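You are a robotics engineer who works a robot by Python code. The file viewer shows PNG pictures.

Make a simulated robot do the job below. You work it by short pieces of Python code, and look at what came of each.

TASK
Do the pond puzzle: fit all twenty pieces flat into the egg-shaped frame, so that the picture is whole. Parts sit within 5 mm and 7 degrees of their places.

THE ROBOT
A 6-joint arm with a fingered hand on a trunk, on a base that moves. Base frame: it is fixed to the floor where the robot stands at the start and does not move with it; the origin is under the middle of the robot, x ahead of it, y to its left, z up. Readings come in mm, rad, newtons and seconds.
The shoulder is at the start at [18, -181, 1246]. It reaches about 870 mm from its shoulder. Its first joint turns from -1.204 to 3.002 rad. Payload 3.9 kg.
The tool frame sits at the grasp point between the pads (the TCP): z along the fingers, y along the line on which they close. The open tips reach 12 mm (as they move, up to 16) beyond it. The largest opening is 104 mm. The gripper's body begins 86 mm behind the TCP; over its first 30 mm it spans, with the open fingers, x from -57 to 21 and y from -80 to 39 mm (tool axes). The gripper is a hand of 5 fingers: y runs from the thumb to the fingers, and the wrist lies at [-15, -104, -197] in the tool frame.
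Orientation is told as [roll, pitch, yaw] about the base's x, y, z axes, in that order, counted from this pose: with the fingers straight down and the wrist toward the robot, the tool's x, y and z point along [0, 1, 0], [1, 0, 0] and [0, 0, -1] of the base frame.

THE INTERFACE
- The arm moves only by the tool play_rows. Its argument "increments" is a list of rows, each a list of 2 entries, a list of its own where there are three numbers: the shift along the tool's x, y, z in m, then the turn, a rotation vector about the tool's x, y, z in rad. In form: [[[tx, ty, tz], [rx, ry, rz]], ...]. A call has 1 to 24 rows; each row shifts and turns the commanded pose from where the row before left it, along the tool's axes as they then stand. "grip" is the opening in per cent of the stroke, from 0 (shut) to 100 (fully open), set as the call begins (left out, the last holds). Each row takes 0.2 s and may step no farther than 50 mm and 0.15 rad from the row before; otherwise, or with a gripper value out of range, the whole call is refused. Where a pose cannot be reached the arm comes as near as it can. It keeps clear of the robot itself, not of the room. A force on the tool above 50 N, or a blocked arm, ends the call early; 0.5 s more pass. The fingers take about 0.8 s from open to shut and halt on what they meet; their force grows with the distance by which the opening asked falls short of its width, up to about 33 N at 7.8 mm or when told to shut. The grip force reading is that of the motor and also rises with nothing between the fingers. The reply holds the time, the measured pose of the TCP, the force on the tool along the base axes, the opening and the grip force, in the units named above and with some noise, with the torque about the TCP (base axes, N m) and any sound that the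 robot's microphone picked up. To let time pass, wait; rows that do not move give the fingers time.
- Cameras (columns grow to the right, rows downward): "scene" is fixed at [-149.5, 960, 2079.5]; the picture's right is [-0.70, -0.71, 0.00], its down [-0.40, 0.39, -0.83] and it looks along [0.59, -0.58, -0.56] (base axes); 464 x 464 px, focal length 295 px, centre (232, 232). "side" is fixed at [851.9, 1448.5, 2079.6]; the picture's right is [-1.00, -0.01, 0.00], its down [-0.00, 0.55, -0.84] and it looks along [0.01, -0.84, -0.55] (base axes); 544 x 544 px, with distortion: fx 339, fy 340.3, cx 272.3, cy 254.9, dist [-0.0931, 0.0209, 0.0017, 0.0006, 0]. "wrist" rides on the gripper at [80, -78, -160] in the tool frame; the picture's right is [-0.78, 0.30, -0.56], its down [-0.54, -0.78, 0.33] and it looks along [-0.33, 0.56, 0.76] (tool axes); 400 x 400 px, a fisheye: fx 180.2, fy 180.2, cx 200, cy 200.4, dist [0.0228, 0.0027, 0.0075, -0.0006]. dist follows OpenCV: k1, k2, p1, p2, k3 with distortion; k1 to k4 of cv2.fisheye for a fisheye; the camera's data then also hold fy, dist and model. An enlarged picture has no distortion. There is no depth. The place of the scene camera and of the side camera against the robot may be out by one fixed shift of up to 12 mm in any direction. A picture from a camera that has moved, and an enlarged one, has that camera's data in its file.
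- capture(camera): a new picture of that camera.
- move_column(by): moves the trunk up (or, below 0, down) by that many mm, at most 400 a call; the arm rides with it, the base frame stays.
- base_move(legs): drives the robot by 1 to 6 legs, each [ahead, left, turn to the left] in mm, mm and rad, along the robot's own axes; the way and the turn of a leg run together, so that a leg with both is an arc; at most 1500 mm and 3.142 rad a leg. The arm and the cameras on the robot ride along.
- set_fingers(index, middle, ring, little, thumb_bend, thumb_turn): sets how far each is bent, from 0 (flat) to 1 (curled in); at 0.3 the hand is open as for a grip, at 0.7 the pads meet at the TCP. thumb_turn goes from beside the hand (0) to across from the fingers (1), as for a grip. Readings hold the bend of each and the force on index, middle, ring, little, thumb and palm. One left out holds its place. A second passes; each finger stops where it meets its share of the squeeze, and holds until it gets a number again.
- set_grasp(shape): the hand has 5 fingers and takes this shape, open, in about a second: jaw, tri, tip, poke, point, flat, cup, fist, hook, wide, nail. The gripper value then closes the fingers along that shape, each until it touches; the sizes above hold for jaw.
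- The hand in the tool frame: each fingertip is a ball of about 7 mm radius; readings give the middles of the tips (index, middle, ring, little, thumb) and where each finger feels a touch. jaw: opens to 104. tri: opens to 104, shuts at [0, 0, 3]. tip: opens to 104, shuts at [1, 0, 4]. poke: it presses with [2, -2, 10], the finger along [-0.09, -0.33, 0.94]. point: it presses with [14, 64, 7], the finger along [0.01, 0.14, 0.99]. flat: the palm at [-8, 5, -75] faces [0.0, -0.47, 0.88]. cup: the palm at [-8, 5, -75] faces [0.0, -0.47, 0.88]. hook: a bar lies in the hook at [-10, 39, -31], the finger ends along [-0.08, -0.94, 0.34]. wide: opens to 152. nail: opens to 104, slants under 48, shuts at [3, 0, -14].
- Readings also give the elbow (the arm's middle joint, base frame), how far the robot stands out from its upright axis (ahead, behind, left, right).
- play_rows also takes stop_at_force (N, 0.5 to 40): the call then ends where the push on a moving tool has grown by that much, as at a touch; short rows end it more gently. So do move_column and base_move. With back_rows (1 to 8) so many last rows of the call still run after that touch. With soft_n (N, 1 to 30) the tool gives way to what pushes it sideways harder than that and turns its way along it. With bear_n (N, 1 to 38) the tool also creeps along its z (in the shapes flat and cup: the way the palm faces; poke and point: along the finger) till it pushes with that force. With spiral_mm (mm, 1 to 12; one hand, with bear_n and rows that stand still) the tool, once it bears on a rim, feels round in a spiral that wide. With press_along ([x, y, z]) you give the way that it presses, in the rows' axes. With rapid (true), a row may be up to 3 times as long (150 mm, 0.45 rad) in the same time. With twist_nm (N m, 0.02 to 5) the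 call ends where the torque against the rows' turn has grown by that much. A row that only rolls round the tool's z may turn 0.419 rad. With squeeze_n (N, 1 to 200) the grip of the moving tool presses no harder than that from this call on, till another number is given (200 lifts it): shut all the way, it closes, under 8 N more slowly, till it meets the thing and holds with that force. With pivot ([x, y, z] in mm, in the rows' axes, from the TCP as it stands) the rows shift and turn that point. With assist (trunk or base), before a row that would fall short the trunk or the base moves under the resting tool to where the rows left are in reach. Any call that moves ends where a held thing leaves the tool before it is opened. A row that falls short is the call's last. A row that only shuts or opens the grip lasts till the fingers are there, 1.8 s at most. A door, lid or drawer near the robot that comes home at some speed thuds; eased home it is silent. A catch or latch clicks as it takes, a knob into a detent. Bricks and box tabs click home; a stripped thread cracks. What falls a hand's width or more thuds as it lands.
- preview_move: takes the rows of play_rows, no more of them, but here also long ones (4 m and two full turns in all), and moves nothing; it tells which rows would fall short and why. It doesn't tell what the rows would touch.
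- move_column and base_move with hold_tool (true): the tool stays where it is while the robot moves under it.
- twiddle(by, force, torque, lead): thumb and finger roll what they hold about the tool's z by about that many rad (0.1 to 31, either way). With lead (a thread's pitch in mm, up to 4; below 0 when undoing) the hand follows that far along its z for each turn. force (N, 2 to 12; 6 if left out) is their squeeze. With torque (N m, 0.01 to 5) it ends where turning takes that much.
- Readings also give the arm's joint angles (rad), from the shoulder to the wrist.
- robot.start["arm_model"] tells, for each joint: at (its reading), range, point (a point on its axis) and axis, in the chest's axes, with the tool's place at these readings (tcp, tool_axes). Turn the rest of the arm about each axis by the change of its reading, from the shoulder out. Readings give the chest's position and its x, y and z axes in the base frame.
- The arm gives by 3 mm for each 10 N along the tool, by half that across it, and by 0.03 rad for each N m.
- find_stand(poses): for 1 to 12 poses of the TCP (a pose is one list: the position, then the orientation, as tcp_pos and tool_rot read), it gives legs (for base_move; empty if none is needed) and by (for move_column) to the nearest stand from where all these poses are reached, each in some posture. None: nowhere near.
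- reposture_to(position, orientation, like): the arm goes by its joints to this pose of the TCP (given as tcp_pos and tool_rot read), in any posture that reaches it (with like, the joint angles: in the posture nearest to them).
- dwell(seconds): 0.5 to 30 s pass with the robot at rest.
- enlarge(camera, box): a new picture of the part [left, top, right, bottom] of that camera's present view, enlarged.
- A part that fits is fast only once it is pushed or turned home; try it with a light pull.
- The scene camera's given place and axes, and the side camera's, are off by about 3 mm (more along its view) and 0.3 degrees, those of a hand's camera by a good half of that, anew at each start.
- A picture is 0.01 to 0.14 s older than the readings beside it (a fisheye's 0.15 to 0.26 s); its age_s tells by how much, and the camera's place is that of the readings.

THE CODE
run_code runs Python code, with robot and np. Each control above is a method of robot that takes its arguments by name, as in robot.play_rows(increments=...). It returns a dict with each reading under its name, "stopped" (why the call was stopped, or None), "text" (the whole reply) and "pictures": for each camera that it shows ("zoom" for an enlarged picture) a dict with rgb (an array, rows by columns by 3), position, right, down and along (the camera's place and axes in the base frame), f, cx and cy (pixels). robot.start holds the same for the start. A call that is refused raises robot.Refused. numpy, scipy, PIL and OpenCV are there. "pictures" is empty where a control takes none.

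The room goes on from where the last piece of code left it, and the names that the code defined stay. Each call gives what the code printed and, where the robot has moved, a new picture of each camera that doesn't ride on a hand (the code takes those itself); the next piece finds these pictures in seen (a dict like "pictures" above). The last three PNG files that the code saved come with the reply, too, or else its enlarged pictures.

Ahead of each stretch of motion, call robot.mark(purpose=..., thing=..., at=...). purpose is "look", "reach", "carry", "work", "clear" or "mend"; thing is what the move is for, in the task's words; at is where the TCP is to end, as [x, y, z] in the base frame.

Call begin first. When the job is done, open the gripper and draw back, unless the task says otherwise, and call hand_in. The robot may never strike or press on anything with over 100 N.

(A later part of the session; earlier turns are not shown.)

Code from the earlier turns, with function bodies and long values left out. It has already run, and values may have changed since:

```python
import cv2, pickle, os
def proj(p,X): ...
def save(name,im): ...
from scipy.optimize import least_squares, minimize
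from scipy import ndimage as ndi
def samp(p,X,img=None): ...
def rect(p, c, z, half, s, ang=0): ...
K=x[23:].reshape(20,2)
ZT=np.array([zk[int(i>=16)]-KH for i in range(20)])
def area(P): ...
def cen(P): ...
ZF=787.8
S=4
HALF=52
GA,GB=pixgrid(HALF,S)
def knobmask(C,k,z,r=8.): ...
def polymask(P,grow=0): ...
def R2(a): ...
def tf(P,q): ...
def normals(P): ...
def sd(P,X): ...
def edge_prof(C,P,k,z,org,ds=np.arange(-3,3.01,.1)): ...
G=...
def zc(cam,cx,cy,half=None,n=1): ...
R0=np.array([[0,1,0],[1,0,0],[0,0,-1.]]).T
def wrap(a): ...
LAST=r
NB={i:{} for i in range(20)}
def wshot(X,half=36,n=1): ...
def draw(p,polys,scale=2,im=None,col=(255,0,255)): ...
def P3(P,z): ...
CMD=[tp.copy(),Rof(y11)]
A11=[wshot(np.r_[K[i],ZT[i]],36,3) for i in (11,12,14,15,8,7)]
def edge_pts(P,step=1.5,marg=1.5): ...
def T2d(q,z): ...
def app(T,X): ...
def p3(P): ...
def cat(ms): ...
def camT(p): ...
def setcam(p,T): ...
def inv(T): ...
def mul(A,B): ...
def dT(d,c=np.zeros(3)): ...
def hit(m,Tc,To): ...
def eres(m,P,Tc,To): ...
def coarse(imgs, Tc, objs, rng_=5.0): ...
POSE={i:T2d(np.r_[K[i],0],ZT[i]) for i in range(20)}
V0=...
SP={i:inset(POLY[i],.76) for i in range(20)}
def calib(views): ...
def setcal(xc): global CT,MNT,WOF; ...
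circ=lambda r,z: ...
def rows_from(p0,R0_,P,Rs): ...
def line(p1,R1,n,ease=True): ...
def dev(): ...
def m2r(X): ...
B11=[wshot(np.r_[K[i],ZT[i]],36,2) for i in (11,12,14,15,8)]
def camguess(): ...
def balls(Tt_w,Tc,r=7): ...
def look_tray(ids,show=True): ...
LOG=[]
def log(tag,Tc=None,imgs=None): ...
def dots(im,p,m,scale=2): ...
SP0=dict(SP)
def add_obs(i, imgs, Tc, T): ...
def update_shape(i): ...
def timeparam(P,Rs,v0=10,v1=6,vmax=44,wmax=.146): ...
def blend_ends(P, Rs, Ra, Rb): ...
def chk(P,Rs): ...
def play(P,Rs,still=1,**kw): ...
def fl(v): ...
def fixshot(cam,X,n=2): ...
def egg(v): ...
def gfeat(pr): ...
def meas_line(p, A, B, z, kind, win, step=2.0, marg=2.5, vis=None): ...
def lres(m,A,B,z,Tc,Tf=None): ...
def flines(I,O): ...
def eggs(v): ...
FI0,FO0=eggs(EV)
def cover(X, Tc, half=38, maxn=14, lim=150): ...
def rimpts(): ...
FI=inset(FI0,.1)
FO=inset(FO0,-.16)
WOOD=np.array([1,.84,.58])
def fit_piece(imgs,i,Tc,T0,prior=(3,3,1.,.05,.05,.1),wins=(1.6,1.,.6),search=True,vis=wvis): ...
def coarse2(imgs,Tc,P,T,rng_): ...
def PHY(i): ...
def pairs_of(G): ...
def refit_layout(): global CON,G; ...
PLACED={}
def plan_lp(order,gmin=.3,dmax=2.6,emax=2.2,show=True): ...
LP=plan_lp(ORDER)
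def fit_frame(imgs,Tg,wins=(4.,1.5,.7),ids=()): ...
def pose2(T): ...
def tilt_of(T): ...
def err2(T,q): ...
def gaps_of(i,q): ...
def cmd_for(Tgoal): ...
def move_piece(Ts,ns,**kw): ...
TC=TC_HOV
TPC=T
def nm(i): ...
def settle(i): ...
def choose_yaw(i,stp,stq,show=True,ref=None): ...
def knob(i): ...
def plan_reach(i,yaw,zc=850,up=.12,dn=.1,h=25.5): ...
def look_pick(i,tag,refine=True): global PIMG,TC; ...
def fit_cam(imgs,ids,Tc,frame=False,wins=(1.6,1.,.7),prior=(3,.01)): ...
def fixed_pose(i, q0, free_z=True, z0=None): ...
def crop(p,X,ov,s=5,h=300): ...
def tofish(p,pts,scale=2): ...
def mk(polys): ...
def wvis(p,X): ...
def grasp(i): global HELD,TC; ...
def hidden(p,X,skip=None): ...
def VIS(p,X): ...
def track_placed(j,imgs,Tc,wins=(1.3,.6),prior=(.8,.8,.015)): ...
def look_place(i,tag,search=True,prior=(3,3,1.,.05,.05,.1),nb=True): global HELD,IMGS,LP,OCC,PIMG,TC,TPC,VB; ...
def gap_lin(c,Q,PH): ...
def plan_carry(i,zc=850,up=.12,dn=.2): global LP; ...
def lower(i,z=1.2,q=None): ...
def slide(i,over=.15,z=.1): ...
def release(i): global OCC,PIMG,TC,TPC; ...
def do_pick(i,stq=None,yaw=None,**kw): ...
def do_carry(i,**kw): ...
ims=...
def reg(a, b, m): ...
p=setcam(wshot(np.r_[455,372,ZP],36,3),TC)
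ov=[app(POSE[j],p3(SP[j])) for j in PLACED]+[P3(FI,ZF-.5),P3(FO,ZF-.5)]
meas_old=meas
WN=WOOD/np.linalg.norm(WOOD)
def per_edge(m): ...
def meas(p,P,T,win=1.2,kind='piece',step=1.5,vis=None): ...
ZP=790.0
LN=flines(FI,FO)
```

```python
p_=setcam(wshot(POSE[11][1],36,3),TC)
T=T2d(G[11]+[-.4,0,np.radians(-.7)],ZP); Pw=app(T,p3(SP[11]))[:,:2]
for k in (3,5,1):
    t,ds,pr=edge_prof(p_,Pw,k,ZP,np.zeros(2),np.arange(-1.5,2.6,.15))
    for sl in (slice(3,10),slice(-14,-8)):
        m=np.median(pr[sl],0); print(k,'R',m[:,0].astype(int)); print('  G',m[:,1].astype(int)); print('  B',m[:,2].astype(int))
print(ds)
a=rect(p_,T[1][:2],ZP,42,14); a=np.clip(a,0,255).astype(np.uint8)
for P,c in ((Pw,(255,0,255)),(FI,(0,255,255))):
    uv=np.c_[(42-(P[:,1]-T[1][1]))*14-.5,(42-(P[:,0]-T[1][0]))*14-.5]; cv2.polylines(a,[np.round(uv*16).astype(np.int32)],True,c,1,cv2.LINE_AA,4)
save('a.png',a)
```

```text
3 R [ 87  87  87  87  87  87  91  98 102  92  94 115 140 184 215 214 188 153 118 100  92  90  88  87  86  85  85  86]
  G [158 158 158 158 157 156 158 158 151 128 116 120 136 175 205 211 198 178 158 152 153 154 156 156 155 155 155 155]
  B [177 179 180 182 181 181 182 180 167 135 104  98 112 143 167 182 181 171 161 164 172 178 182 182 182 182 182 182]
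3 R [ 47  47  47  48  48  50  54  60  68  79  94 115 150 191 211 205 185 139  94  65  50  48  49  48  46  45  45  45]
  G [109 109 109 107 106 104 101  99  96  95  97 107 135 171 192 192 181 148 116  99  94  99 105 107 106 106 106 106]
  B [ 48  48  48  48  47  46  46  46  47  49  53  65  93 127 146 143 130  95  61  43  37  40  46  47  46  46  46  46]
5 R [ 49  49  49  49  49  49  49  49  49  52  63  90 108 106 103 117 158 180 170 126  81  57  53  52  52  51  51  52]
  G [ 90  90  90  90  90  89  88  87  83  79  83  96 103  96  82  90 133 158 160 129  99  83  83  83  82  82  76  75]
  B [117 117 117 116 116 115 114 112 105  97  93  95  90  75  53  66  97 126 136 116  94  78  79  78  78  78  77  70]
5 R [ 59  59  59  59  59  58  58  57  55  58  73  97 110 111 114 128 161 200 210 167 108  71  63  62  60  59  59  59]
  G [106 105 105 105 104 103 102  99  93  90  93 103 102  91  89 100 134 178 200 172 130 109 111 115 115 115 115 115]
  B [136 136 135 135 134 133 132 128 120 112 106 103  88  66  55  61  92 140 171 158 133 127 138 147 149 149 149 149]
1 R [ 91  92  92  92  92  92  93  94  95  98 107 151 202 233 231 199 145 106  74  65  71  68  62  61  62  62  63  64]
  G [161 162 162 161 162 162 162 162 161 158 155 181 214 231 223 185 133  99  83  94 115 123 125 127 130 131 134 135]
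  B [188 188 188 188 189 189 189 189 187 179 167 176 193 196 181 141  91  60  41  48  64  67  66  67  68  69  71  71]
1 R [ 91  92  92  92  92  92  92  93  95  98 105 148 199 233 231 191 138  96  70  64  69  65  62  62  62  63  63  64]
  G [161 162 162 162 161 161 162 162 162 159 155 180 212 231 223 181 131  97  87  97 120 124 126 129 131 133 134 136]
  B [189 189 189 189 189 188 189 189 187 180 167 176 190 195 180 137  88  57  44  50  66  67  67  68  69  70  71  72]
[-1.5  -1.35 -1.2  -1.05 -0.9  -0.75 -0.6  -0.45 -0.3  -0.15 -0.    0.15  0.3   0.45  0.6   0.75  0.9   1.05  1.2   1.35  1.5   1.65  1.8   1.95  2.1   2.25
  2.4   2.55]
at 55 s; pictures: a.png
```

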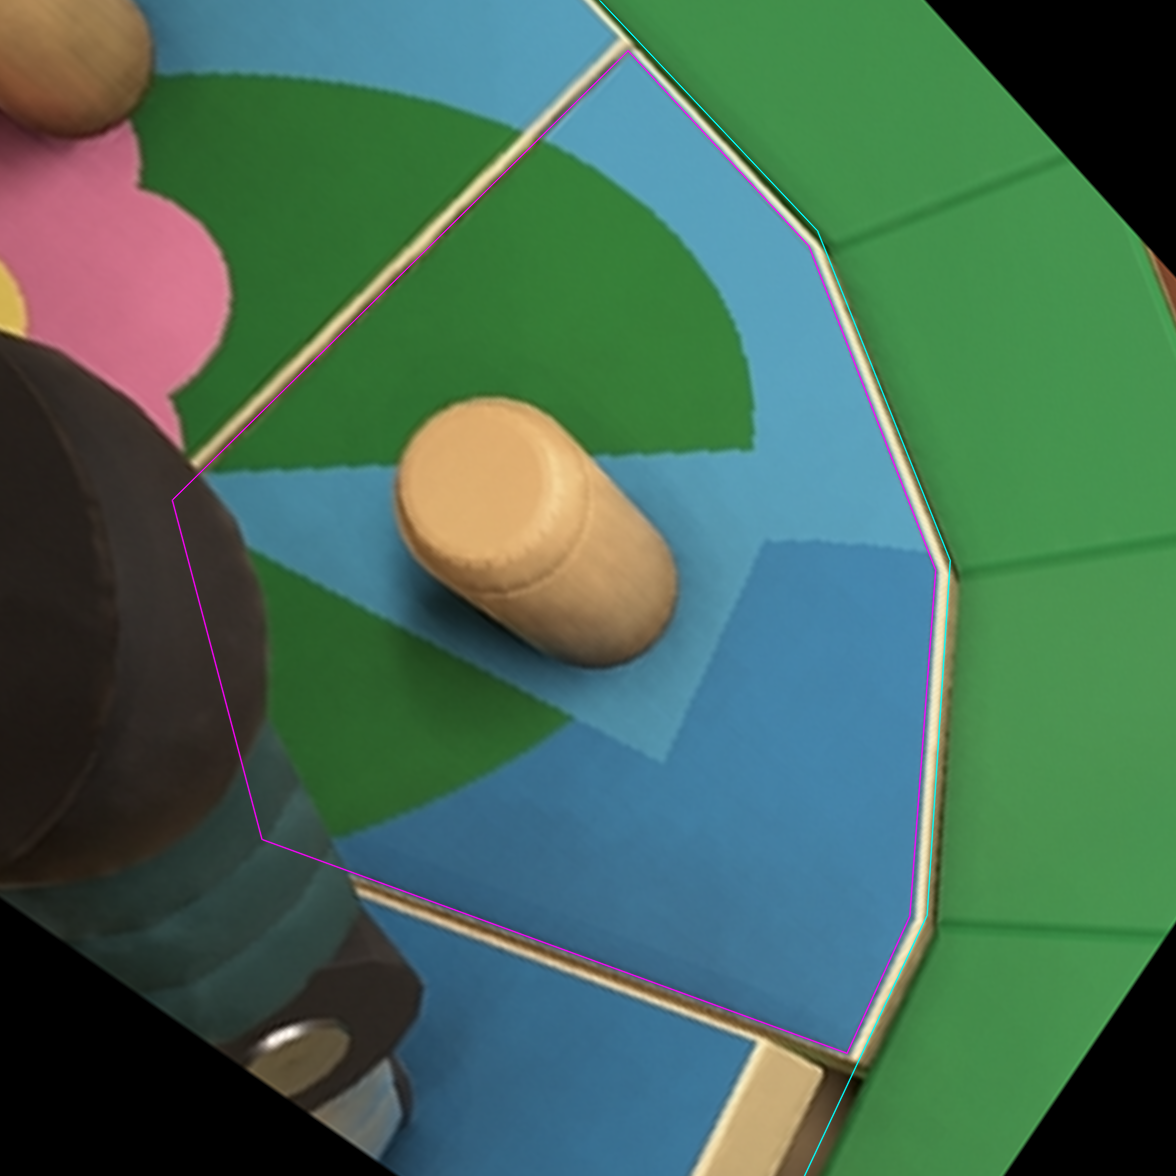

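```python
def fit_frame(imgs,Tg,wins=(4.,1.5,.8)):
    Tc=Tg; c=Tg[1]+Tg[0][:,2]*200; d0=np.zeros(6); LN=flines(FI,FO); sg=(.35,.3,1.2)
    for win in wins:
        ms=[cat([meas_line(setcam(p,Tc),A,B,z,kd,win,vis=VIS) for p in imgs]) for A,B,z,kd in LN]
        def f(d):
            T=mul(dT(d,c),Tg)
            return np.concatenate([lres(m,A,B,z,T)/s_ for m,(A,B,z,kd),s_ in zip(ms,LN,sg) if m is not None]+[d[:3]/3,d[3:6]/.006])
        s=least_squares(f,d0,loss='cauchy',f_scale=win/1.5,x_scale=[1,1,1,.005,.005,.005]); d0=s.x; Tc=mul(dT(d0,c),Tg)
    return Tc,d0,[0 if m is None else len(m['k']) for m in ms],np.median(np.abs(s.fun))*.3
def touching(j):
    P=PHY(j); mid=tf((P+np.roll(P,-1,0))/2+normals(P)*2.,PLACED[j]); t=np.zeros(len(P),bool)
    for k in PLACED:
        if k!=j and k in NB[j]: t|=sd(tf(PHY(k),PLACED[k]),mid)<.3
    return t
def track_placed(j,imgs,Tc,wins=(1.3,.9,.6),prior=(.6,.6,.012)):
    T0=POSE[j]; T=T0; d0=np.zeros(3); vis=lambda p,X:wvis(p,X)&~hidden(p,X,j); tc=touching(j)
    D=lambda d:mul(dT(np.r_[d[0],d[1],0,0,0,d[2]],T0[1]),T0)
    for win in wins:
        m=cat([meas(setcam(p,Tc),SP[j],T,win,step=1.,vis=vis) for p in imgs])
        if m is None or len(m['k'])<25: return None
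        w=np.where(tc[m['k']],.35,1.)
        s=least_squares(lambda d:np.r_[eres(m,SP[j],Tc,D(d))*w/.5,d/prior*.5],d0,loss='soft_l1',f_scale=.35,x_scale=[1,1,.03]); d0=s.x; T=D(d0)
    r=eres(m,SP[j],Tc,T); return T,d0,len(r),np.median(np.abs(r))
PLACED[11]=G[11]+[-.4,0,np.radians(-.7)]; POSE[11]=T2d(PLACED[11],ZP)
look_place(12,'hover',search=False,nb='all'); print({j:(err2(POSE[j],G[j]),gaps_of(j,PLACED[j])) for j in PLACED})
robot.mark(purpose='carry',thing=nm(12),at=fl(CMD[0]-[0,0,14]))
lower(12)
```

```text
[hover] cam fit [-0.17 -1.21  0.27] [220, 329, 152] 0.046 | vis-cmd [ 1.39  2.04 -1.64] [-5.1  5.5  2.2] F [0.0, 0.2, -0.3] ff 8.9 9.1
   neighbours moved  11:[ 0.08 -0.3   0.26](112,0.06) 7:[-0.05 -0.1   0.03](125,0.03)
   slip [-0.   -0.01  0.02] [-0.02 -0.01 -0.01] 121 6 0.009 | z 13.9 tilt [-0.44  1.88] vs drop [-0.47 -2.   -0.62] vs fin [-0.65  0.2  -1.09] gaps {11: 1.51, -1: -0.33}
{11: (array([-0.32, -0.3 , -0.44]), {7: 0.02, -1: 0.13}), 7: (array([-0.75, -1.33, -0.46]), {11: 0.02, -1: 0.3})}
[down] cam fit [ 0.36 -0.04  0.36] [267, 362, 186] 0.054 | vis-cmd [ 1.08  1.36 -1.73] [-3.1  5.3 -0.9] F [-0.4, -0.2, -0.1] ff 8.9 9.0
   neighbours moved  11:[-0.23 -0.07 -0.22](140,0.04)
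   slip [-0.03  0.1  -0.24] [-0.04  0.02 -0.05] 121 6 0.007 | z 0.88 tilt [ 0.01 -0.07] vs drop [-0.11 -0.49 -0.2 ] vs fin [-0.47  1.71 -0.7 ] gaps {11: 1.7, -1: 1.16}
at 56 s; pictures: scene, side, a.png
```

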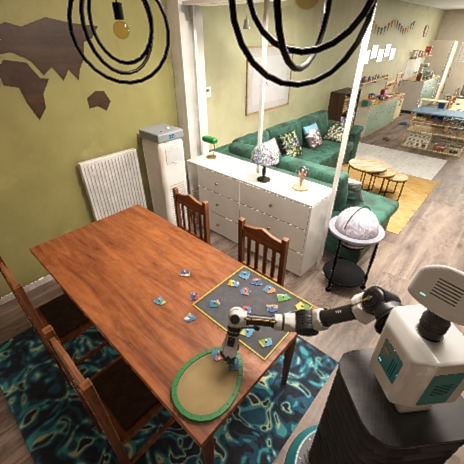

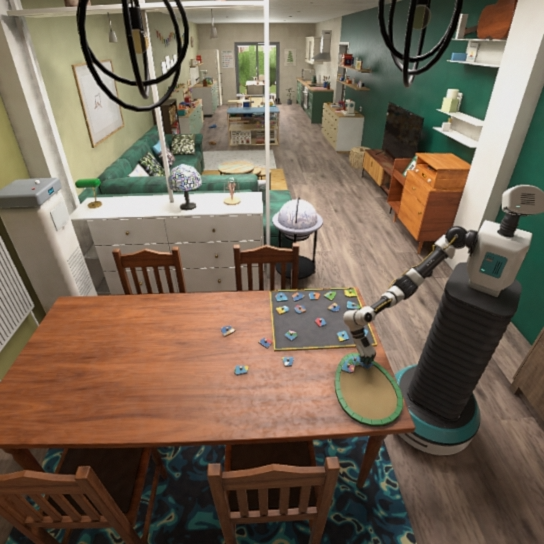

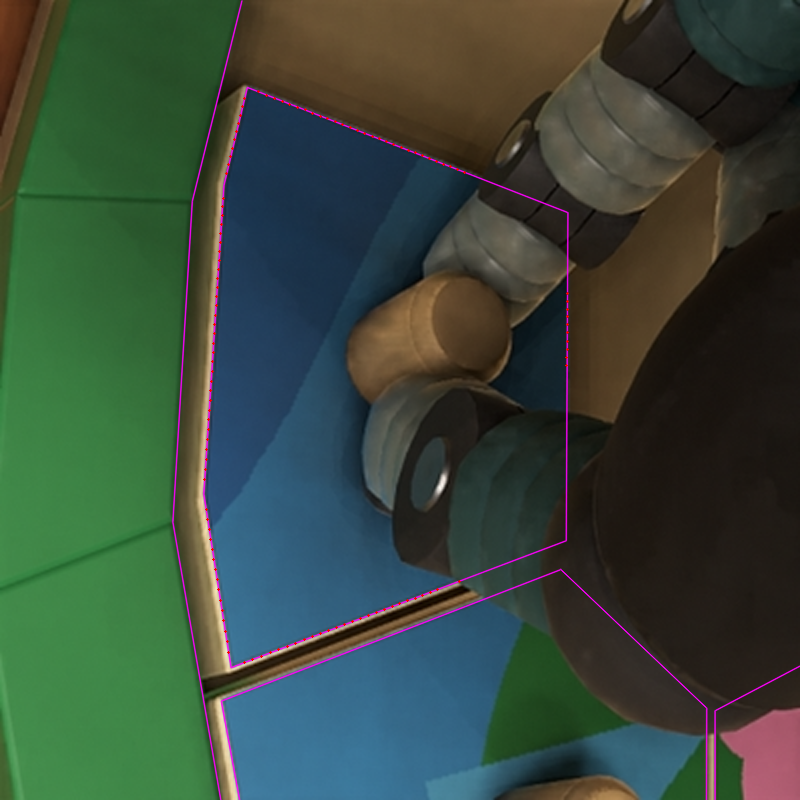

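```python
def flines(I,O): return [(I,np.roll(I,-1,0),ZF-.2,1),(O,np.roll(O,-1,0),ZF-.2,-1),(I,O,ZF,0)]
ZP=789.8
for j in PLACED: POSE[j]=T2d(PLACED[j],ZP)
look_place(12,'down',search=False,nb='all'); print({j:(err2(POSE[j],G[j]),gaps_of(j,PLACED[j])) for j in PLACED})
slide(12,over=0,z=.4)
if TPC[1][2]-ZP<1.5 and np.abs(err2(TPC,LP[12]['fin'])).max()<.9:
    release(12); os.replace('a.png','d.png')
    if do_pick(15): do_carry(15)
```

```text
[down] cam fit [ 0.36 -0.04  0.68] [250, 362, 179] 0.052 | vis-cmd [ 1.07  1.37 -1.41] [-3.2  5.3 -1. ] F [-0.4, -0.2, -0.1] ff 8.9 9.0
   neighbours moved  11:[ 0.13  0.13 -0.19](100,0.02) 7:[ 0.38  0.29 -0.02](125,0.04)
   slip [ 0.    0.01 -0.02] [0.02 0.   0.01] 121 6 0.007 | z 1.37 tilt [ 0.01 -0.09] vs drop [-0.1  -0.53 -0.18] vs fin [-0.6   1.67 -0.48] gaps {11: 1.69, -1: 1.17}
{11: (array([-0.43, -0.24, -0.85]), {7: 0.51, -1: 0.22}), 7: (array([-0.37, -1.05, -0.48]), {11: 0.51, -1: 0.19})}
[slid] cam fit [-0.84 -1.36  0.13] [270, 382, 179] 0.055 | vis-cmd [ 0.94  2.13 -0.93] [-1.3  7.3  1.1] F [-1.2, -0.6, 0.5] ff 8.9 9.3
   neighbours moved  11:[0.1  0.02 0.02](112,0.03)
   slip [-0.01 -0.05  0.1 ] [-0.08  0.06 -0.  ] 121 6 0.009 | z 0.98 tilt [ 0.18 -0.03] vs drop [ 0.31 -1.46  0.4 ] vs fin [-0.14  0.74  0.12] gaps {11: 0.74, -1: 0.85}
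[open] cam fit [-0.63 -1.17 -0.31] [269, 378, 178] 0.054 | vis-cmd [ 0.93  2.49 -1.66] [-1.8  7.5  0.2] F [0.2, 0.1, 0.1] ff 0.1 0.1
   neighbours moved  11:[0.01 0.01 0.01](97,0.04)
   slip [ 0.09 -0.13  0.19] [ 0.07 -0.02 -0.02] 124 6 0.016 | z 0.43 tilt [ 0.17 -0.07] vs drop [ 0.37 -1.24  0.33] vs fin [-0.08  0.96  0.04] gaps {11: 0.8, -1: 1.07}
placed 12 vs nominal [-0.09  1.12 -0.31] {11: 0.96, -1: 1.29}
yaws [(0, 0.38), (5, 0.45), (10, 0.5), (15, 0.46), (20, 0.42), (25, 0.38), (30, 0.34), (35, 0.3)]
reach 15 yaw 25 margin [0.48 0.37 0.76 1.8 ] turn -95 0 0 rows 15 q [-0.48  0.76  0.    1.94  0.14 -0.93  0.95] every row is in reach
[hover 15] ids [15, 9] cam fit [ 0.45 -0.19 -1.35] res [0.09, 0.17] vis-cmd [ 0.26  3.15 -3.3 ] knob in tool [-0.18 -0.49 35.35] shape change 0.28
t 65.5 tcp [396.7, 199.2, 801.9] rot [0.003, 0.004, 0.437] F [-0.5, 0.1, 1.0] open 6.9 gf 9.0 ff [8.0, 0.0, 0.0, 0.1, 8.0, 0.0] base [-152.9, 205.2, 0.906] q [-0.436, 0.675, 0.0, 1.876, 0.124, -0.899, 0.88]
tips [1.2, 11.1, 3.9] [-0.1, -11.8, 2.5] touch [[2.0, 4.6, 4.2], None, None, None, [1.0, -7.0, 2.5]]
   in hand: moved [-1.45  1.57 -0.73] [0.2  0.02 4.5 ] 124 0.014 knob in tool [ 2.94 -1.17 13.26]
clearances {15: 2.0, 4: 2.0, 3: 2.0, 9: 1.6, 0: 1.78, 1: 1.6, 17: 1.72, 16: 2.0, 14: 1.45, 5: 2.0, 2: 0.94, 6: 1.2, 8: 0.85, 10: 2.0, 18: 1.85, 13: 1.12, 19: 0.84} slack 0.0
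carry 15 margin [0.57 0.44 0.42 1.48] turn 10 0 0 rows 14 q [ 0.73  0.21  0.    0.7   0.04 -0.8   0.19] every row is in reach
t 69.7 tcp [534.7, 472.3, 818.2] rot [0.005, 0.007, 0.612] F [-0.4, 0.4, -1.1] open 6.1 gf 10.2 ff [8.6, 0.0, 0.1, 0.0, 8.7, 0.0] base [-152.9, 205.2, 0.906] q [0.703, 0.206, 0.0, 0.759, 0.045, -0.834, 0.195]
[hover] cam fit [-0.87  2.2   0.3 ] [158, 332, 166] 0.051 | vis-cmd [-0.59  4.49 -1.11] [ 5.4  2.3 -1.2] F [-0.4, 0.4, -1.1] ff 8.6 8.7
   neighbours moved  11:[-0.37  0.27  0.23](171,0.03) 7:[-0.33  0.06 -0.08](167,0.05) 12:unseen
   slip [-0.15  0.16  0.17] [-2.07  1.29  0.26] 123 5 0.011 | z 14.88 tilt [1.42 1.77] vs drop [-1.76  1.3   0.18] vs fin [-3.39  2.3   0.18] gaps {7: 2.36, -1: 3.92}
at 70 s; pictures: scene, side, c.png, b.png, a.png
```

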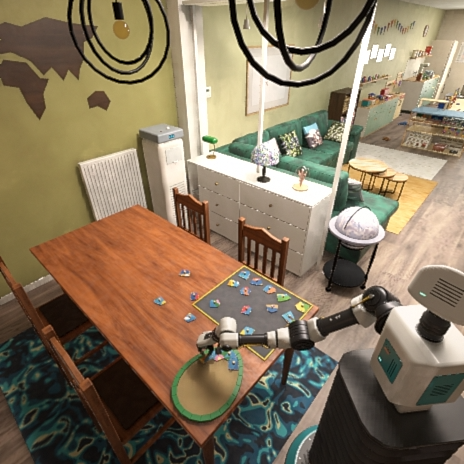

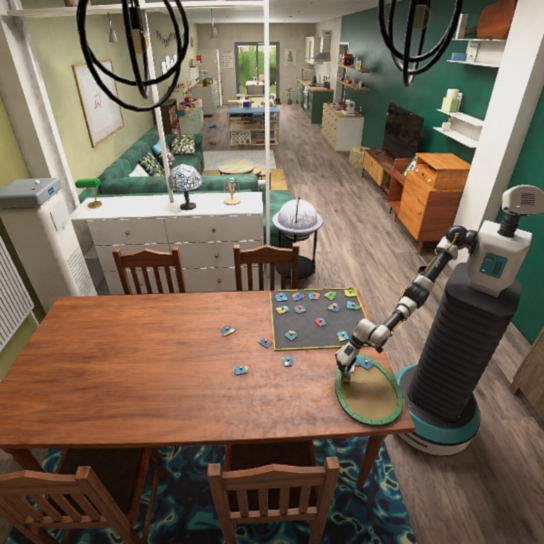

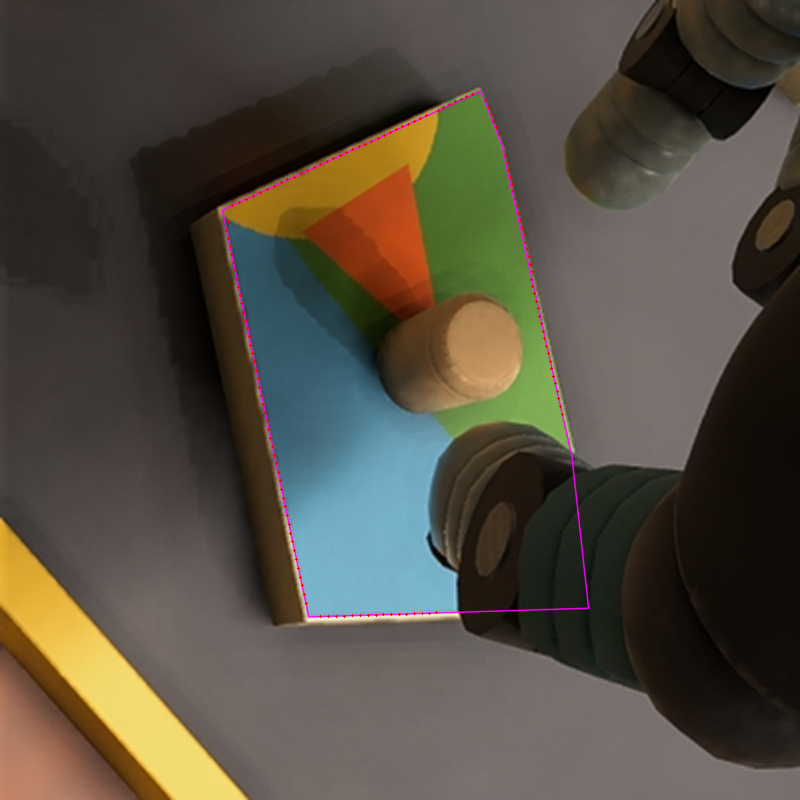

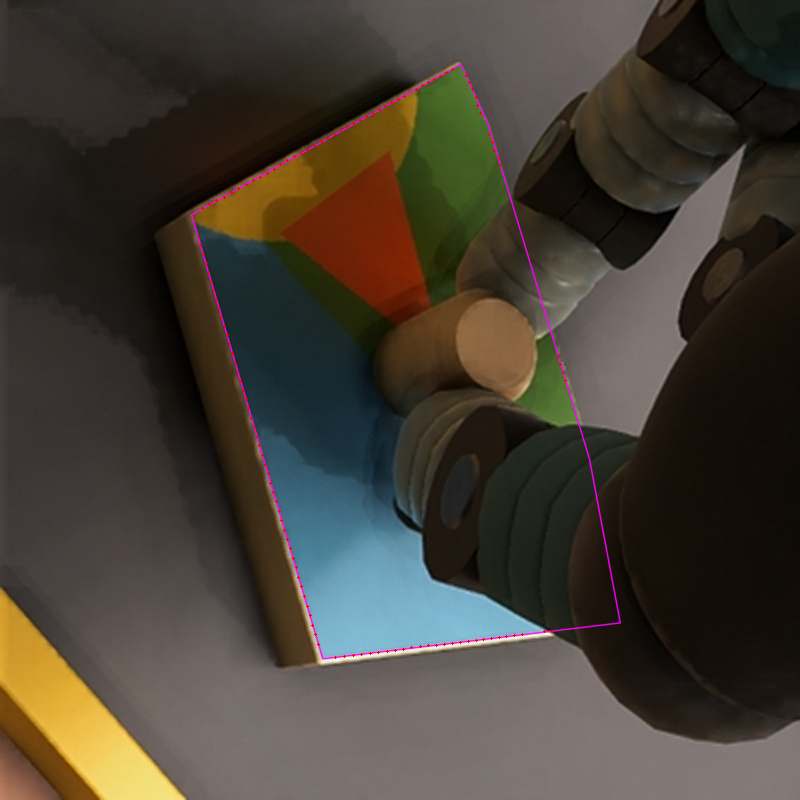

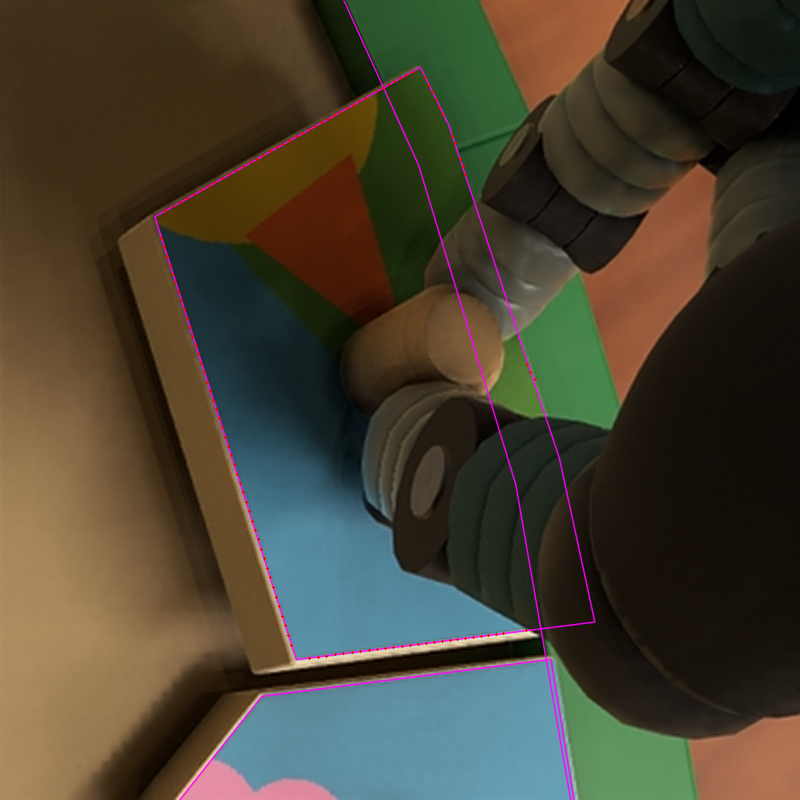

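```python
def slide(i,over=.7,z=.5):
    q=LP[i]['fin'].copy(); d=q[:2]-pose2(TPC)[:2]; q[:2]+=d/np.linalg.norm(d)*over*min(1,np.linalg.norm(d)); z0=TPC[1][2]-ZP
    r=move_piece([T2d(q,ZP+max(z,min(z0,1.2))),T2d(q,ZP+z)],[1,1],stop_at_force=2.5); look_place(i,'slid',search=False); return r
def lower(i,z=1.5,q=None):
    q=LP[i]['drop'] if q is None else q; z0=TPC[1][2]-ZP
    robot.mark(purpose='carry',thing=nm(i),at=fl(CMD[0]-[0,0,z0]))
    r=move_piece([T2d(q,ZP+max(min(z0-1.5,12.5),z)),T2d(q,ZP+z)],[2,3],stop_at_force=2.5); look_place(i,'down'); return r
def seat(i):
    lower(i)
    if not(TPC[1][2]-ZP<4 and np.abs(tilt_of(TPC)).max()<1.6): return False
    slide(i)
    if TPC[1][2]-ZP<2 and np.abs(err2(TPC,LP[i]['fin'])).max()<1.:
        release(i); return True
    return False
print(seat(15))
def frame_shift():
    out=[]
    for cam in ('side','scene'):
        p=zc(cam,*{'side':(372,388),'scene':(207,383)}[cam],45 if cam=='side' else 42,2); LN=flines(FI0,FO0); A,B,z,kd=LN[1]; m=meas_line(p,A,B,z,kd,2.5)
        if m is None or len(m['k'])<60: continue
        s=least_squares(lambda d:lres(m,A,B,z,camT(p),dT(np.r_[d[0],d[1],0,0,0,d[2]],np.r_[cen(FI),0])),np.zeros(3),loss='cauchy',f_scale=.3,x_scale=[1,1,.01]); out.append((cam,np.round(s.x*[1,1,57.3],2),len(m['k'])))
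    print('frame shift',out)
frame_shift()
```

```text
[down] cam fit [-0.9   0.79  1.27] [130, 247, 124] 0.04 | vis-cmd [ 0.65  3.65 -0.72] [1.1 2.4 1.6] F [0.0, -0.8, 1.2] ff 4.1 4.8
   neighbours moved  7:[-0.03  0.21 -0.  ](155,0.06)
   slip [-0.54  0.11 -0.11] [ 0.2   0.26 -0.45] 121 5 0.012 | z 1.78 tilt [0.27 0.04] vs drop [ 0.71 -1.05 -0.29] vs fin [-0.91  0.13 -0.29] gaps {7: 1.42, -1: 1.08}
STOPPED: stopped in row 3: the held thing left the tool; the commanded pose is now the measured one
time: 72.8
tcp_pos: [539.0, 470.0, 802.1]
tool_rot: [0.017, -0.036, 0.611]
contact_force: [0.0, -0.4, -0.2]
moment: [-0.01, -0.06, 0.0]
opening: 0.0
grip_force: 4.6
shape: tip
bend: [0.7, 0.93, 0.95, 0.96, 0.7, 1.0]
finger forces: [0.1, 0.1, 0.0, 0.0, 0.1, 0.1]
fingertips: [[1.6, 4.7, 4.1], [-7.4, -3.7, -48.3], [-24.7, -7.2, -56.3], [-35.5, -7.3, -62.0], [0.1, -8.3, 2.9]]
joint angles: [0.695, 0.211, 0.0, 0.702, 0.056, -0.724, 0.192]
elbow: [191.8, 240.0, 1070.2]
joints allow a turn about the tool's z of: [0.698, -0.524]
trunk travel left (down, up): [-405.0, 52.0]
robot x, y, heading: [-152.9, 205.2, 0.906]
stands out: [674.0, 308.0, 284.0, 448.0]
chest position: [-165.8, 185.4, 1302.1]
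chest axes: [[0.6174, 0.7866, -0.0096], [-0.7866, 0.6174, 0.0027], [0.0081, 0.0059, 1.0]]
stopped in row 3: the held thing left the tool; the commanded pose is now the measured one
[slid] cam fit [-1.22  1.6   0.67] [141, 249, 129] 0.031 | vis-cmd [-0.    3.47 -0.05] [ 1.3  2.7 -3.5] F [0.0, -0.4, -0.2] ff 0.1 0.1
   neighbours moved  7:[ 0.13 -0.04  0.03](155,0.08)
   slip [ 0.47 -0.12 -0.08] [-3.32  0.63 -0.53] 27 3 0.035 | z -0.98 tilt [0.68 3.03] vs drop [ 2.49 -1.43 -0.81] vs fin [ 0.86 -0.24 -0.81] gaps {7: 1.63, -1: -0.99}
[open] cam fit [-1.31  1.56  0.57] [146, 249, 127] 0.033 | vis-cmd [-0.09  3.53 -0.15] [ 1.5  2.7 -3.4] F [0.0, 1.1, 0.3] ff 0.0 0.0
   neighbours moved  7:[-0.04 -0.    0.03](120,0.08)
   slip [1.38 2.92 0.94] [-3.28  8.17 -6.22] 33 5 0.027 | z -0.13 tilt [9.28 5.74] vs drop [ 3.72  1.57 -6.84] vs fin [ 2.1   2.73 -6.84] gaps {7: 2.14, -1: -5.28}
placed 15 vs nominal [ 1.68  4.36 -5.68] {7: 4.24, -1: -4.02}
True
frame shift [('side', array([-0.17,  0.06, -0.01]), 364), ('scene', array([0.12, 0.26, 0.06]), 382)]
at 74 s; pictures: scene, side, a.png
```

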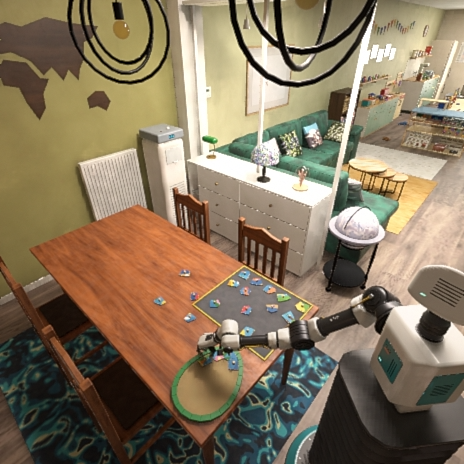

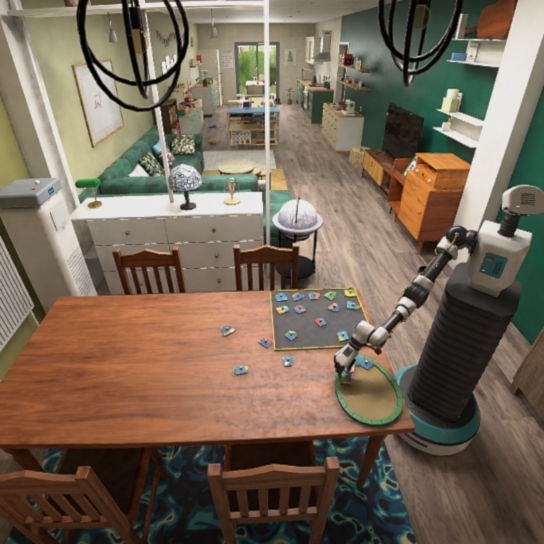

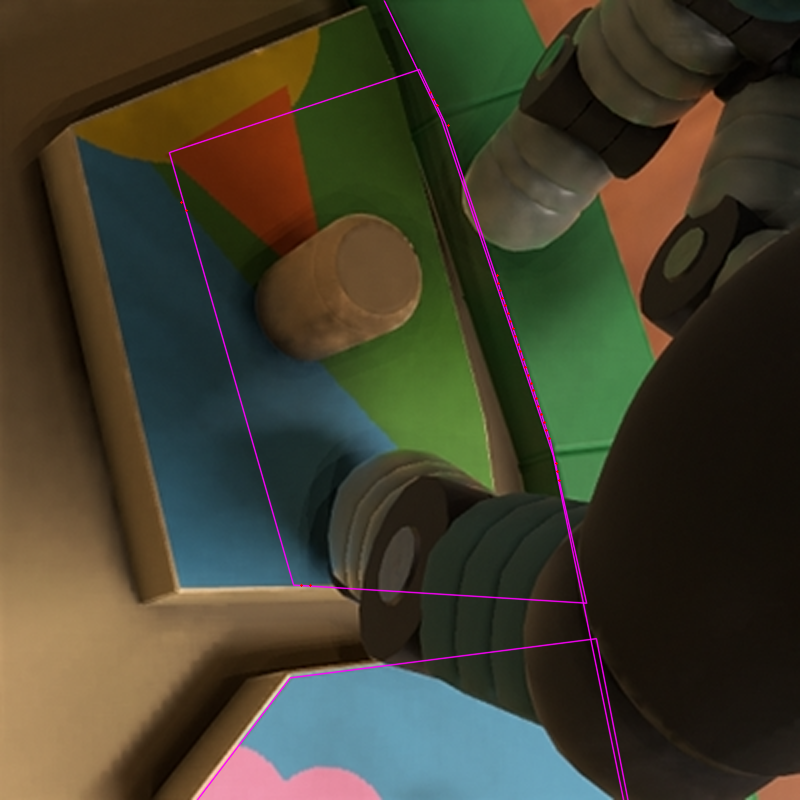

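```python
def find_piece(i,q0,z,Tc,rng_=16,ang=20):
    p=wshot(np.r_[q0[:2],z],48,2); best=None
    for a in np.radians(np.arange(-ang,ang+.1,2.5)):
        T=T2d(q0+[0,0,a],z); sh,sc=coarse2([p],Tc,SP[i],T,rng_)
        if best is None or sc>best[0]: best=(sc,q0+[sh[0],sh[1],a])
    p=wshot(np.r_[best[1][:2],z],38,2); T,d,m,r=fit_piece([p],i,Tc,T2d(best[1],z),prior=(3,3,.01,.0001,.0001,.1),search=True)
    print('found',err2(T,G[i]),len(r),np.median(np.abs(r)).round(3)); p=setcam(p,Tc); save('a.png',dots(draw(p,[app(T,p3(SP[i])),P3(FI,ZF)],2),p,m)); return T
del PLACED[15]
POSE[15]=find_piece(15,G[15],ZP,TC); Tw=mul(TC,inv(CT)); print('knob in tool',app(inv(Tw),knob(15)),LAST['fingertips'],LAST['opening'],tilt_of((Tw[0]@R0,0)))
```

```text
found [-5.45  9.42 -4.5 ] 144 0.164
knob in tool [15.07 -0.62 12.43] [[0.1, 20.5, 4.6], [-7.7, -4.4, -46.5], [-24.6, -6.6, -54.2], [-35.5, -7.3, -62.0], [-0.2, -22.7, 2.9]] 28.1 [-0.98 -2.06]
at 74 s; pictures: a.png
```

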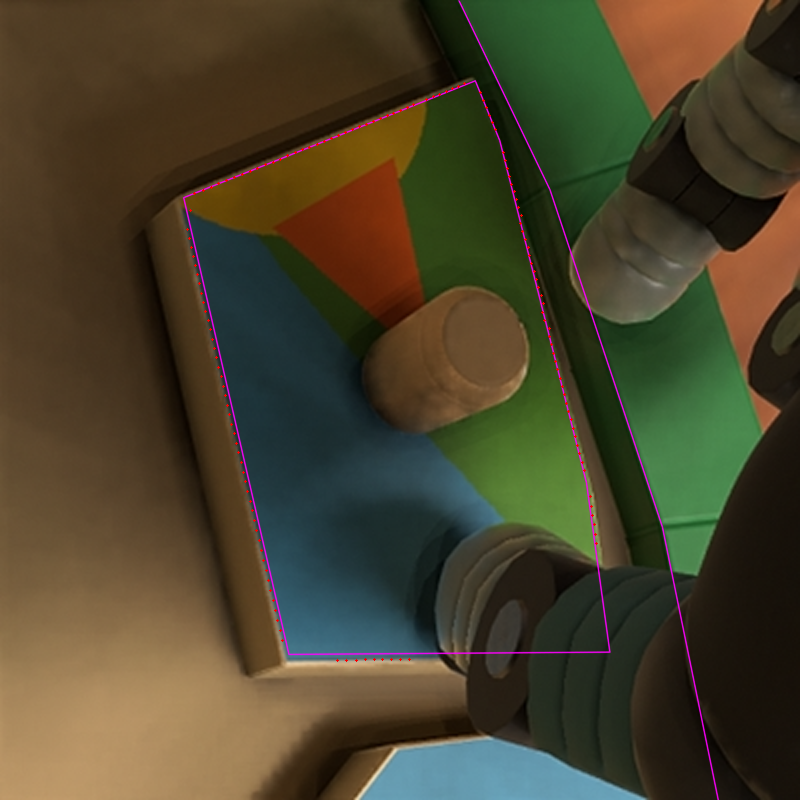

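```python
p_=setcam(wshot(POSE[15][1],36,4),TC); Pw=app(POSE[15],p3(SP[15]))[:,:2]
print((SP[15]-SP0[15]).T, np.sqrt(area(SP[15])/area(SP0[15])), [round(float(np.sqrt(area(SP[j])/area(SP0[j]))),4) for j in (11,7,12,14,8)])
for k in (0,1,3,5):
    t,ds,pr=edge_prof(p_,Pw,k,ZP,np.zeros(2),np.arange(-1.5,2.,.15))
    for sl in ((slice(12,20),slice(-10,-3)) if k==0 else (slice(3,10),)):
        m=np.median(pr[sl],0); print(k,'R',m[:,0].astype(int)); print('  G',m[:,1].astype(int)); print('  B',m[:,2].astype(int))
print(ds)
a=rect(p_,POSE[15][1][:2],ZP,45,12); a=np.clip(255*(a.clip(0)/160)**.6,0,255).astype(np.uint8); save('a.png',a)
```

```text
[[ 0.05  0.22  0.15 -0.28 -0.02  0.03]
 [-0.07 -0.03 -0.06 -0.24 -0.05 -0.13]] 0.9967198946083914 [0.9972, 0.9981, 0.9993, 0.9998, 0.9991]
0 R [31 31 31 31 31 31 31 31 31 31 32 34 43 65 86 94 95 91 86 84 82 81 80 80]
  G [52 52 52 52 52 52 52 52 52 52 52 50 52 64 74 74 71 68 63 61 60 59 58 57]
  B [56 56 57 57 57 57 57 58 58 58 56 52 49 53 56 50 44 39 34 32 31 30 30 30]
0 R [ 45  46  47  47  47  48  49  48  48  49  49  55  74 105 120 121 114 106  98  96  95  94  93  92]
  G [ 81  82  84  84  84  85  86  86  86  86  84  85  91 106 105  97  88  77  70  69  68  68  67  66]
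  B [ 94  95  96  97  98  99 100 100 100 100  96  92  90  93  83  68  55  43  37  36  36  35  34  34]
1 R [ 61  62  62  62  63  64  65  65  66  66  67  72  78 112 160 199 202 188 174 166 166 163 159 153]
  G [104 104 106 107 108 110 110 111 112 113 114 116 111 127 156 178 171 155 140 133 134 131 129 123]
  B [121 121 122 124 125 126 127 128 129 131 131 132 120 124 137 146 129 111  95  89  91  89  88  85]
3 R [69 69 70 69 70 70 70 69 70 72 80 89 90 89 78 78 80 80 79 78 77 75 72 68]
  G [105 105 106 106 106 106 106 105 103 101 102 103  94  84  68  64  65  64  63  63  62  62  63  60]
  B [35 36 37 37 37 37 37 36 36 37 44 52 52 50 40 40 44 44 44 43 42 42 41 39]
5 R [41 41 42 42 42 44 46 48 58 67 80 94 99 87 62 36 29 28 28 27 27 29 34 42]
  G [62 61 60 60 60 61 60 61 62 66 72 79 82 75 48 23 17 19 19 18 18 20 24 30]
  B [16 15 15 15 13 10  8  8 10 12 18 32 41 45 25  7  4  6  7  6  6  6  9 14]
[-1.5  -1.35 -1.2  -1.05 -0.9  -0.75 -0.6  -0.45 -0.3  -0.15 -0.    0.15  0.3   0.45  0.6   0.75  0.9   1.05  1.2   1.35  1.5   1.65  1.8   1.95]
at 74 s; pictures: a.png
```

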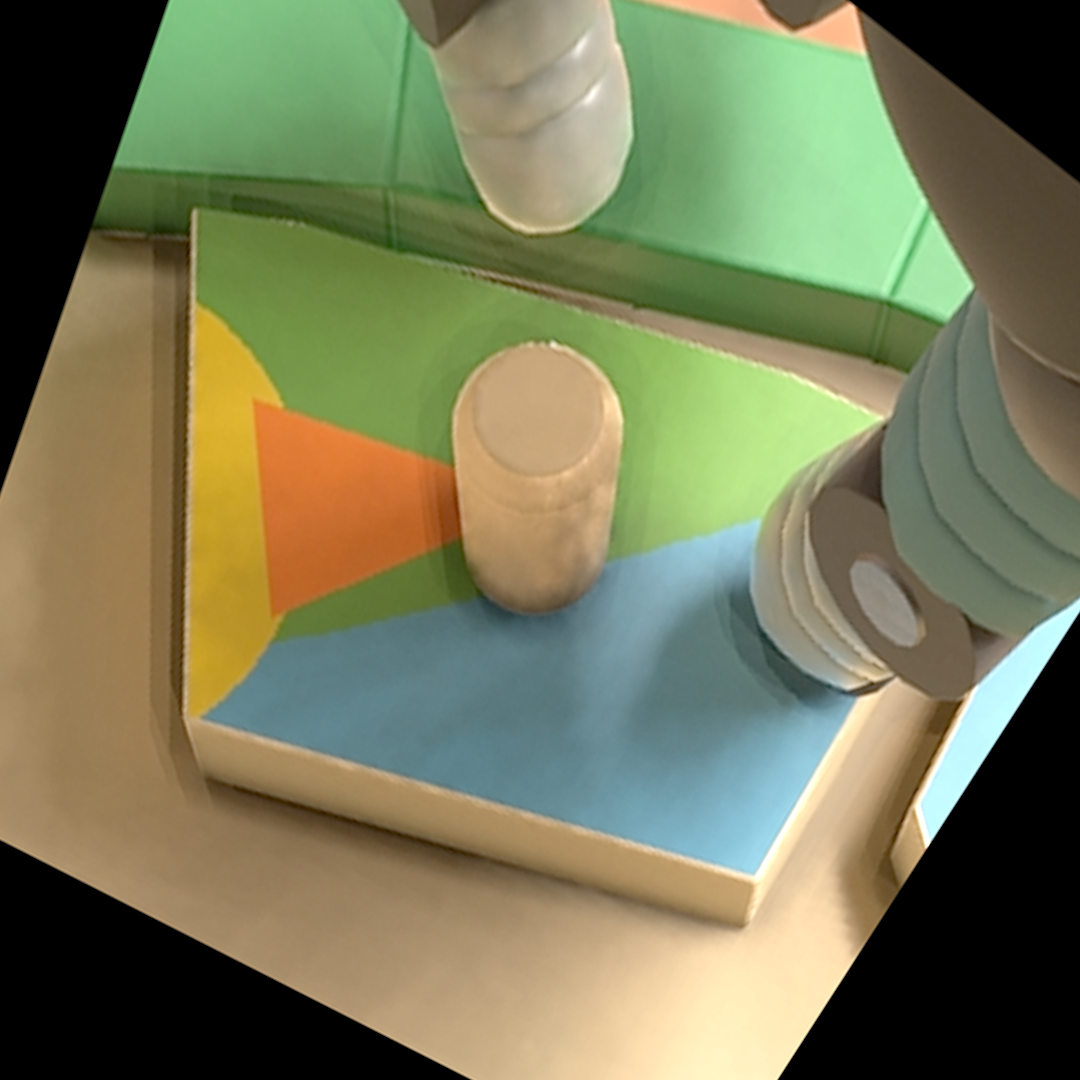

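```python
OCC=[(j,POSE[j]) for j in list(PLACED)+[15]]
for j in (15,7,11):
    p=wshot(POSE[j][1],38,3); vis=lambda p,X:wvis(p,X)&~hidden(p,X,j)
    for pr in ((3,3,5,.0001,.0001,.1),(3,3,5,.05,.05,.1)):
        T,d,m,r=fit_piece([p],j,TC,POSE[j],prior=pr,search=False,vis=vis,wins=(1.2,.8,.6)); print(j,d[:3],np.degrees(d[3:]),len(r),np.median(np.abs(r)).round(3))
    print('   ',per_edge(meas(setcam(p,TC),SP[j],POSE[j],.9,step=1.,vis=vis)),p['f'])
for imgs_,Tc_,ids in ((A11,V0[2]['Tc'],(11,12,14,15,8,7)),(B11,LOG[0]['Tc'],(11,12,14,15,8))):
    for p,j in zip(imgs_,ids):
        T,d,m,r=fit_piece([p],j,Tc_,T2d(np.r_[K[j],0],ZT[j]),prior=(3,3,5,.0001,.0001,.1),search=False,vis=None,wins=(.8,.6)); print('tray',j,d[:3],len(r),np.median(np.abs(r)).round(3),p['f'])
for l in LOG:
    if l['Tc'] is not None: print(l['tag'],'cam z vis-read',np.round(l['Tc'][1]-l['Tr'][1],2))
```

```text
15 [-1.31 -0.25  1.84] [-0.   -0.    0.08] 149 0.043
15 [-1.08 -0.23  1.43] [ 0.02 -0.42  0.18] 148 0.022
    {0: (0.41, 45, 0.12), 1: (0.61, 13, 0.02), 2: (0.25, 6, 0.02), 3: (0.09, 40, 0.12), 4: (0.04, 6, 0.02), 5: (0.0, 38, 0.06)} 879.1
7 [-0.22  0.15  0.44] [-0.    0.   -0.15] 121 0.023
7 [-0.13  0.07  0.22] [-0.31  0.08 -0.24] 122 0.009
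    {0: (0.1, 16, 0.02), 1: (0.06, 21, 0.02), 2: (0.1, 41, 0.05), 3: (0.05, 6, 0.05), 4: (0.04, 32, 0.15), 6: (0.04, 6, 0.02)} 713.9
11 [0.01 0.21 0.3 ] [-0.    0.    0.01] 170 0.029
11 [0.02 0.19 0.25] [-0.12  0.16 -0.09] 170 0.015
    {0: (0.05, 22, 0.01), 1: (0.02, 22, 0.02), 2: (0.07, 15, 0.21), 3: (0.12, 41, 0.03), 4: (0.08, 22, 0.01), 5: (-0.05, 40, 0.02), 6: (-0.0, 8, 0.05)} 492.1
tray 11 [ 0.   -0.    0.27] 172 0.009 882.9
tray 12 [ 0.12 -0.08  0.14] 170 0.012 748.9
tray 14 [-0.06  0.14 -0.05] 161 0.013 968.9
tray 15 [-0.18  0.09 -0.1 ] 168 0.029 863.8
tray 8 [ 0.11 -0.17  0.24] 98 0.005 449.4
tray 7 [ 0.13 -0.12  0.03] 146 0.027 395.8
tray 11 [ 0.11 -0.06 -0.16] 142 0.012 909.9
tray 12 [ 0.21 -0.12 -0.04] 170 0.008 760.4
tray 14 [-0.28 -1.73  2.  ] 88 0.012 965.8
tray 15 [ 0.16 -0.38  0.18] 176 0.051 856.4
tray 8 [ 0.21 -0.16 -0.26] 97 0.007 415.6
hover cam z vis-read [2.18 1.67 0.41]
down cam z vis-read [0.1  2.13 0.73]
closed cam z vis-read [0.27 1.55 0.06]
hover place cam z vis-read [-0.99  1.27  0.54]
down cam z vis-read [-0.61  1.01 -0.19]
slid cam z vis-read [-0.25  1.23  0.75]
open cam z vis-read [-0.42  0.64  1.03]
hover 7 cam z vis-read [ 1.   -0.44  0.26]
hover 7 cam z vis-read [ 0.83 -0.31  0.27]
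hover cam z vis-read [-0.96  1.58 -0.54]
down cam z vis-read [ 0.25 -0.03 -0.38]
slid cam z vis-read [-1.62  0.43 -0.66]
open cam z vis-read [-1.57  0.41 -0.59]
hover 12 cam z vis-read [0.89 3.6  1.74]
hover cam z vis-read [2.81 2.22 1.14]
hover cam z vis-read [2.74 2.24 1.14]
hover cam z vis-read [2.91 2.25 1.21]
down cam z vis-read [ 3.34  2.12 -0.17]
down cam z vis-read [3.32 2.14 0.16]
slid cam z vis-read [0.81 1.77 0.37]
open cam z vis-read [ 0.83  2.03 -0.11]
hover 15 cam z vis-read [ 0.97 -0.04 -0.28]
hover cam z vis-read [ 1.72  0.43 -0.14]
down cam z vis-read [0.14 0.86 0.26]
slid cam z vis-read [ 1.77  0.39 -0.2 ]
open cam z vis-read [ 1.69  0.31 -0.29]
at 74 s; pictures: 711_zoom.png, 712_zoom.png, 713_zoom.png
```

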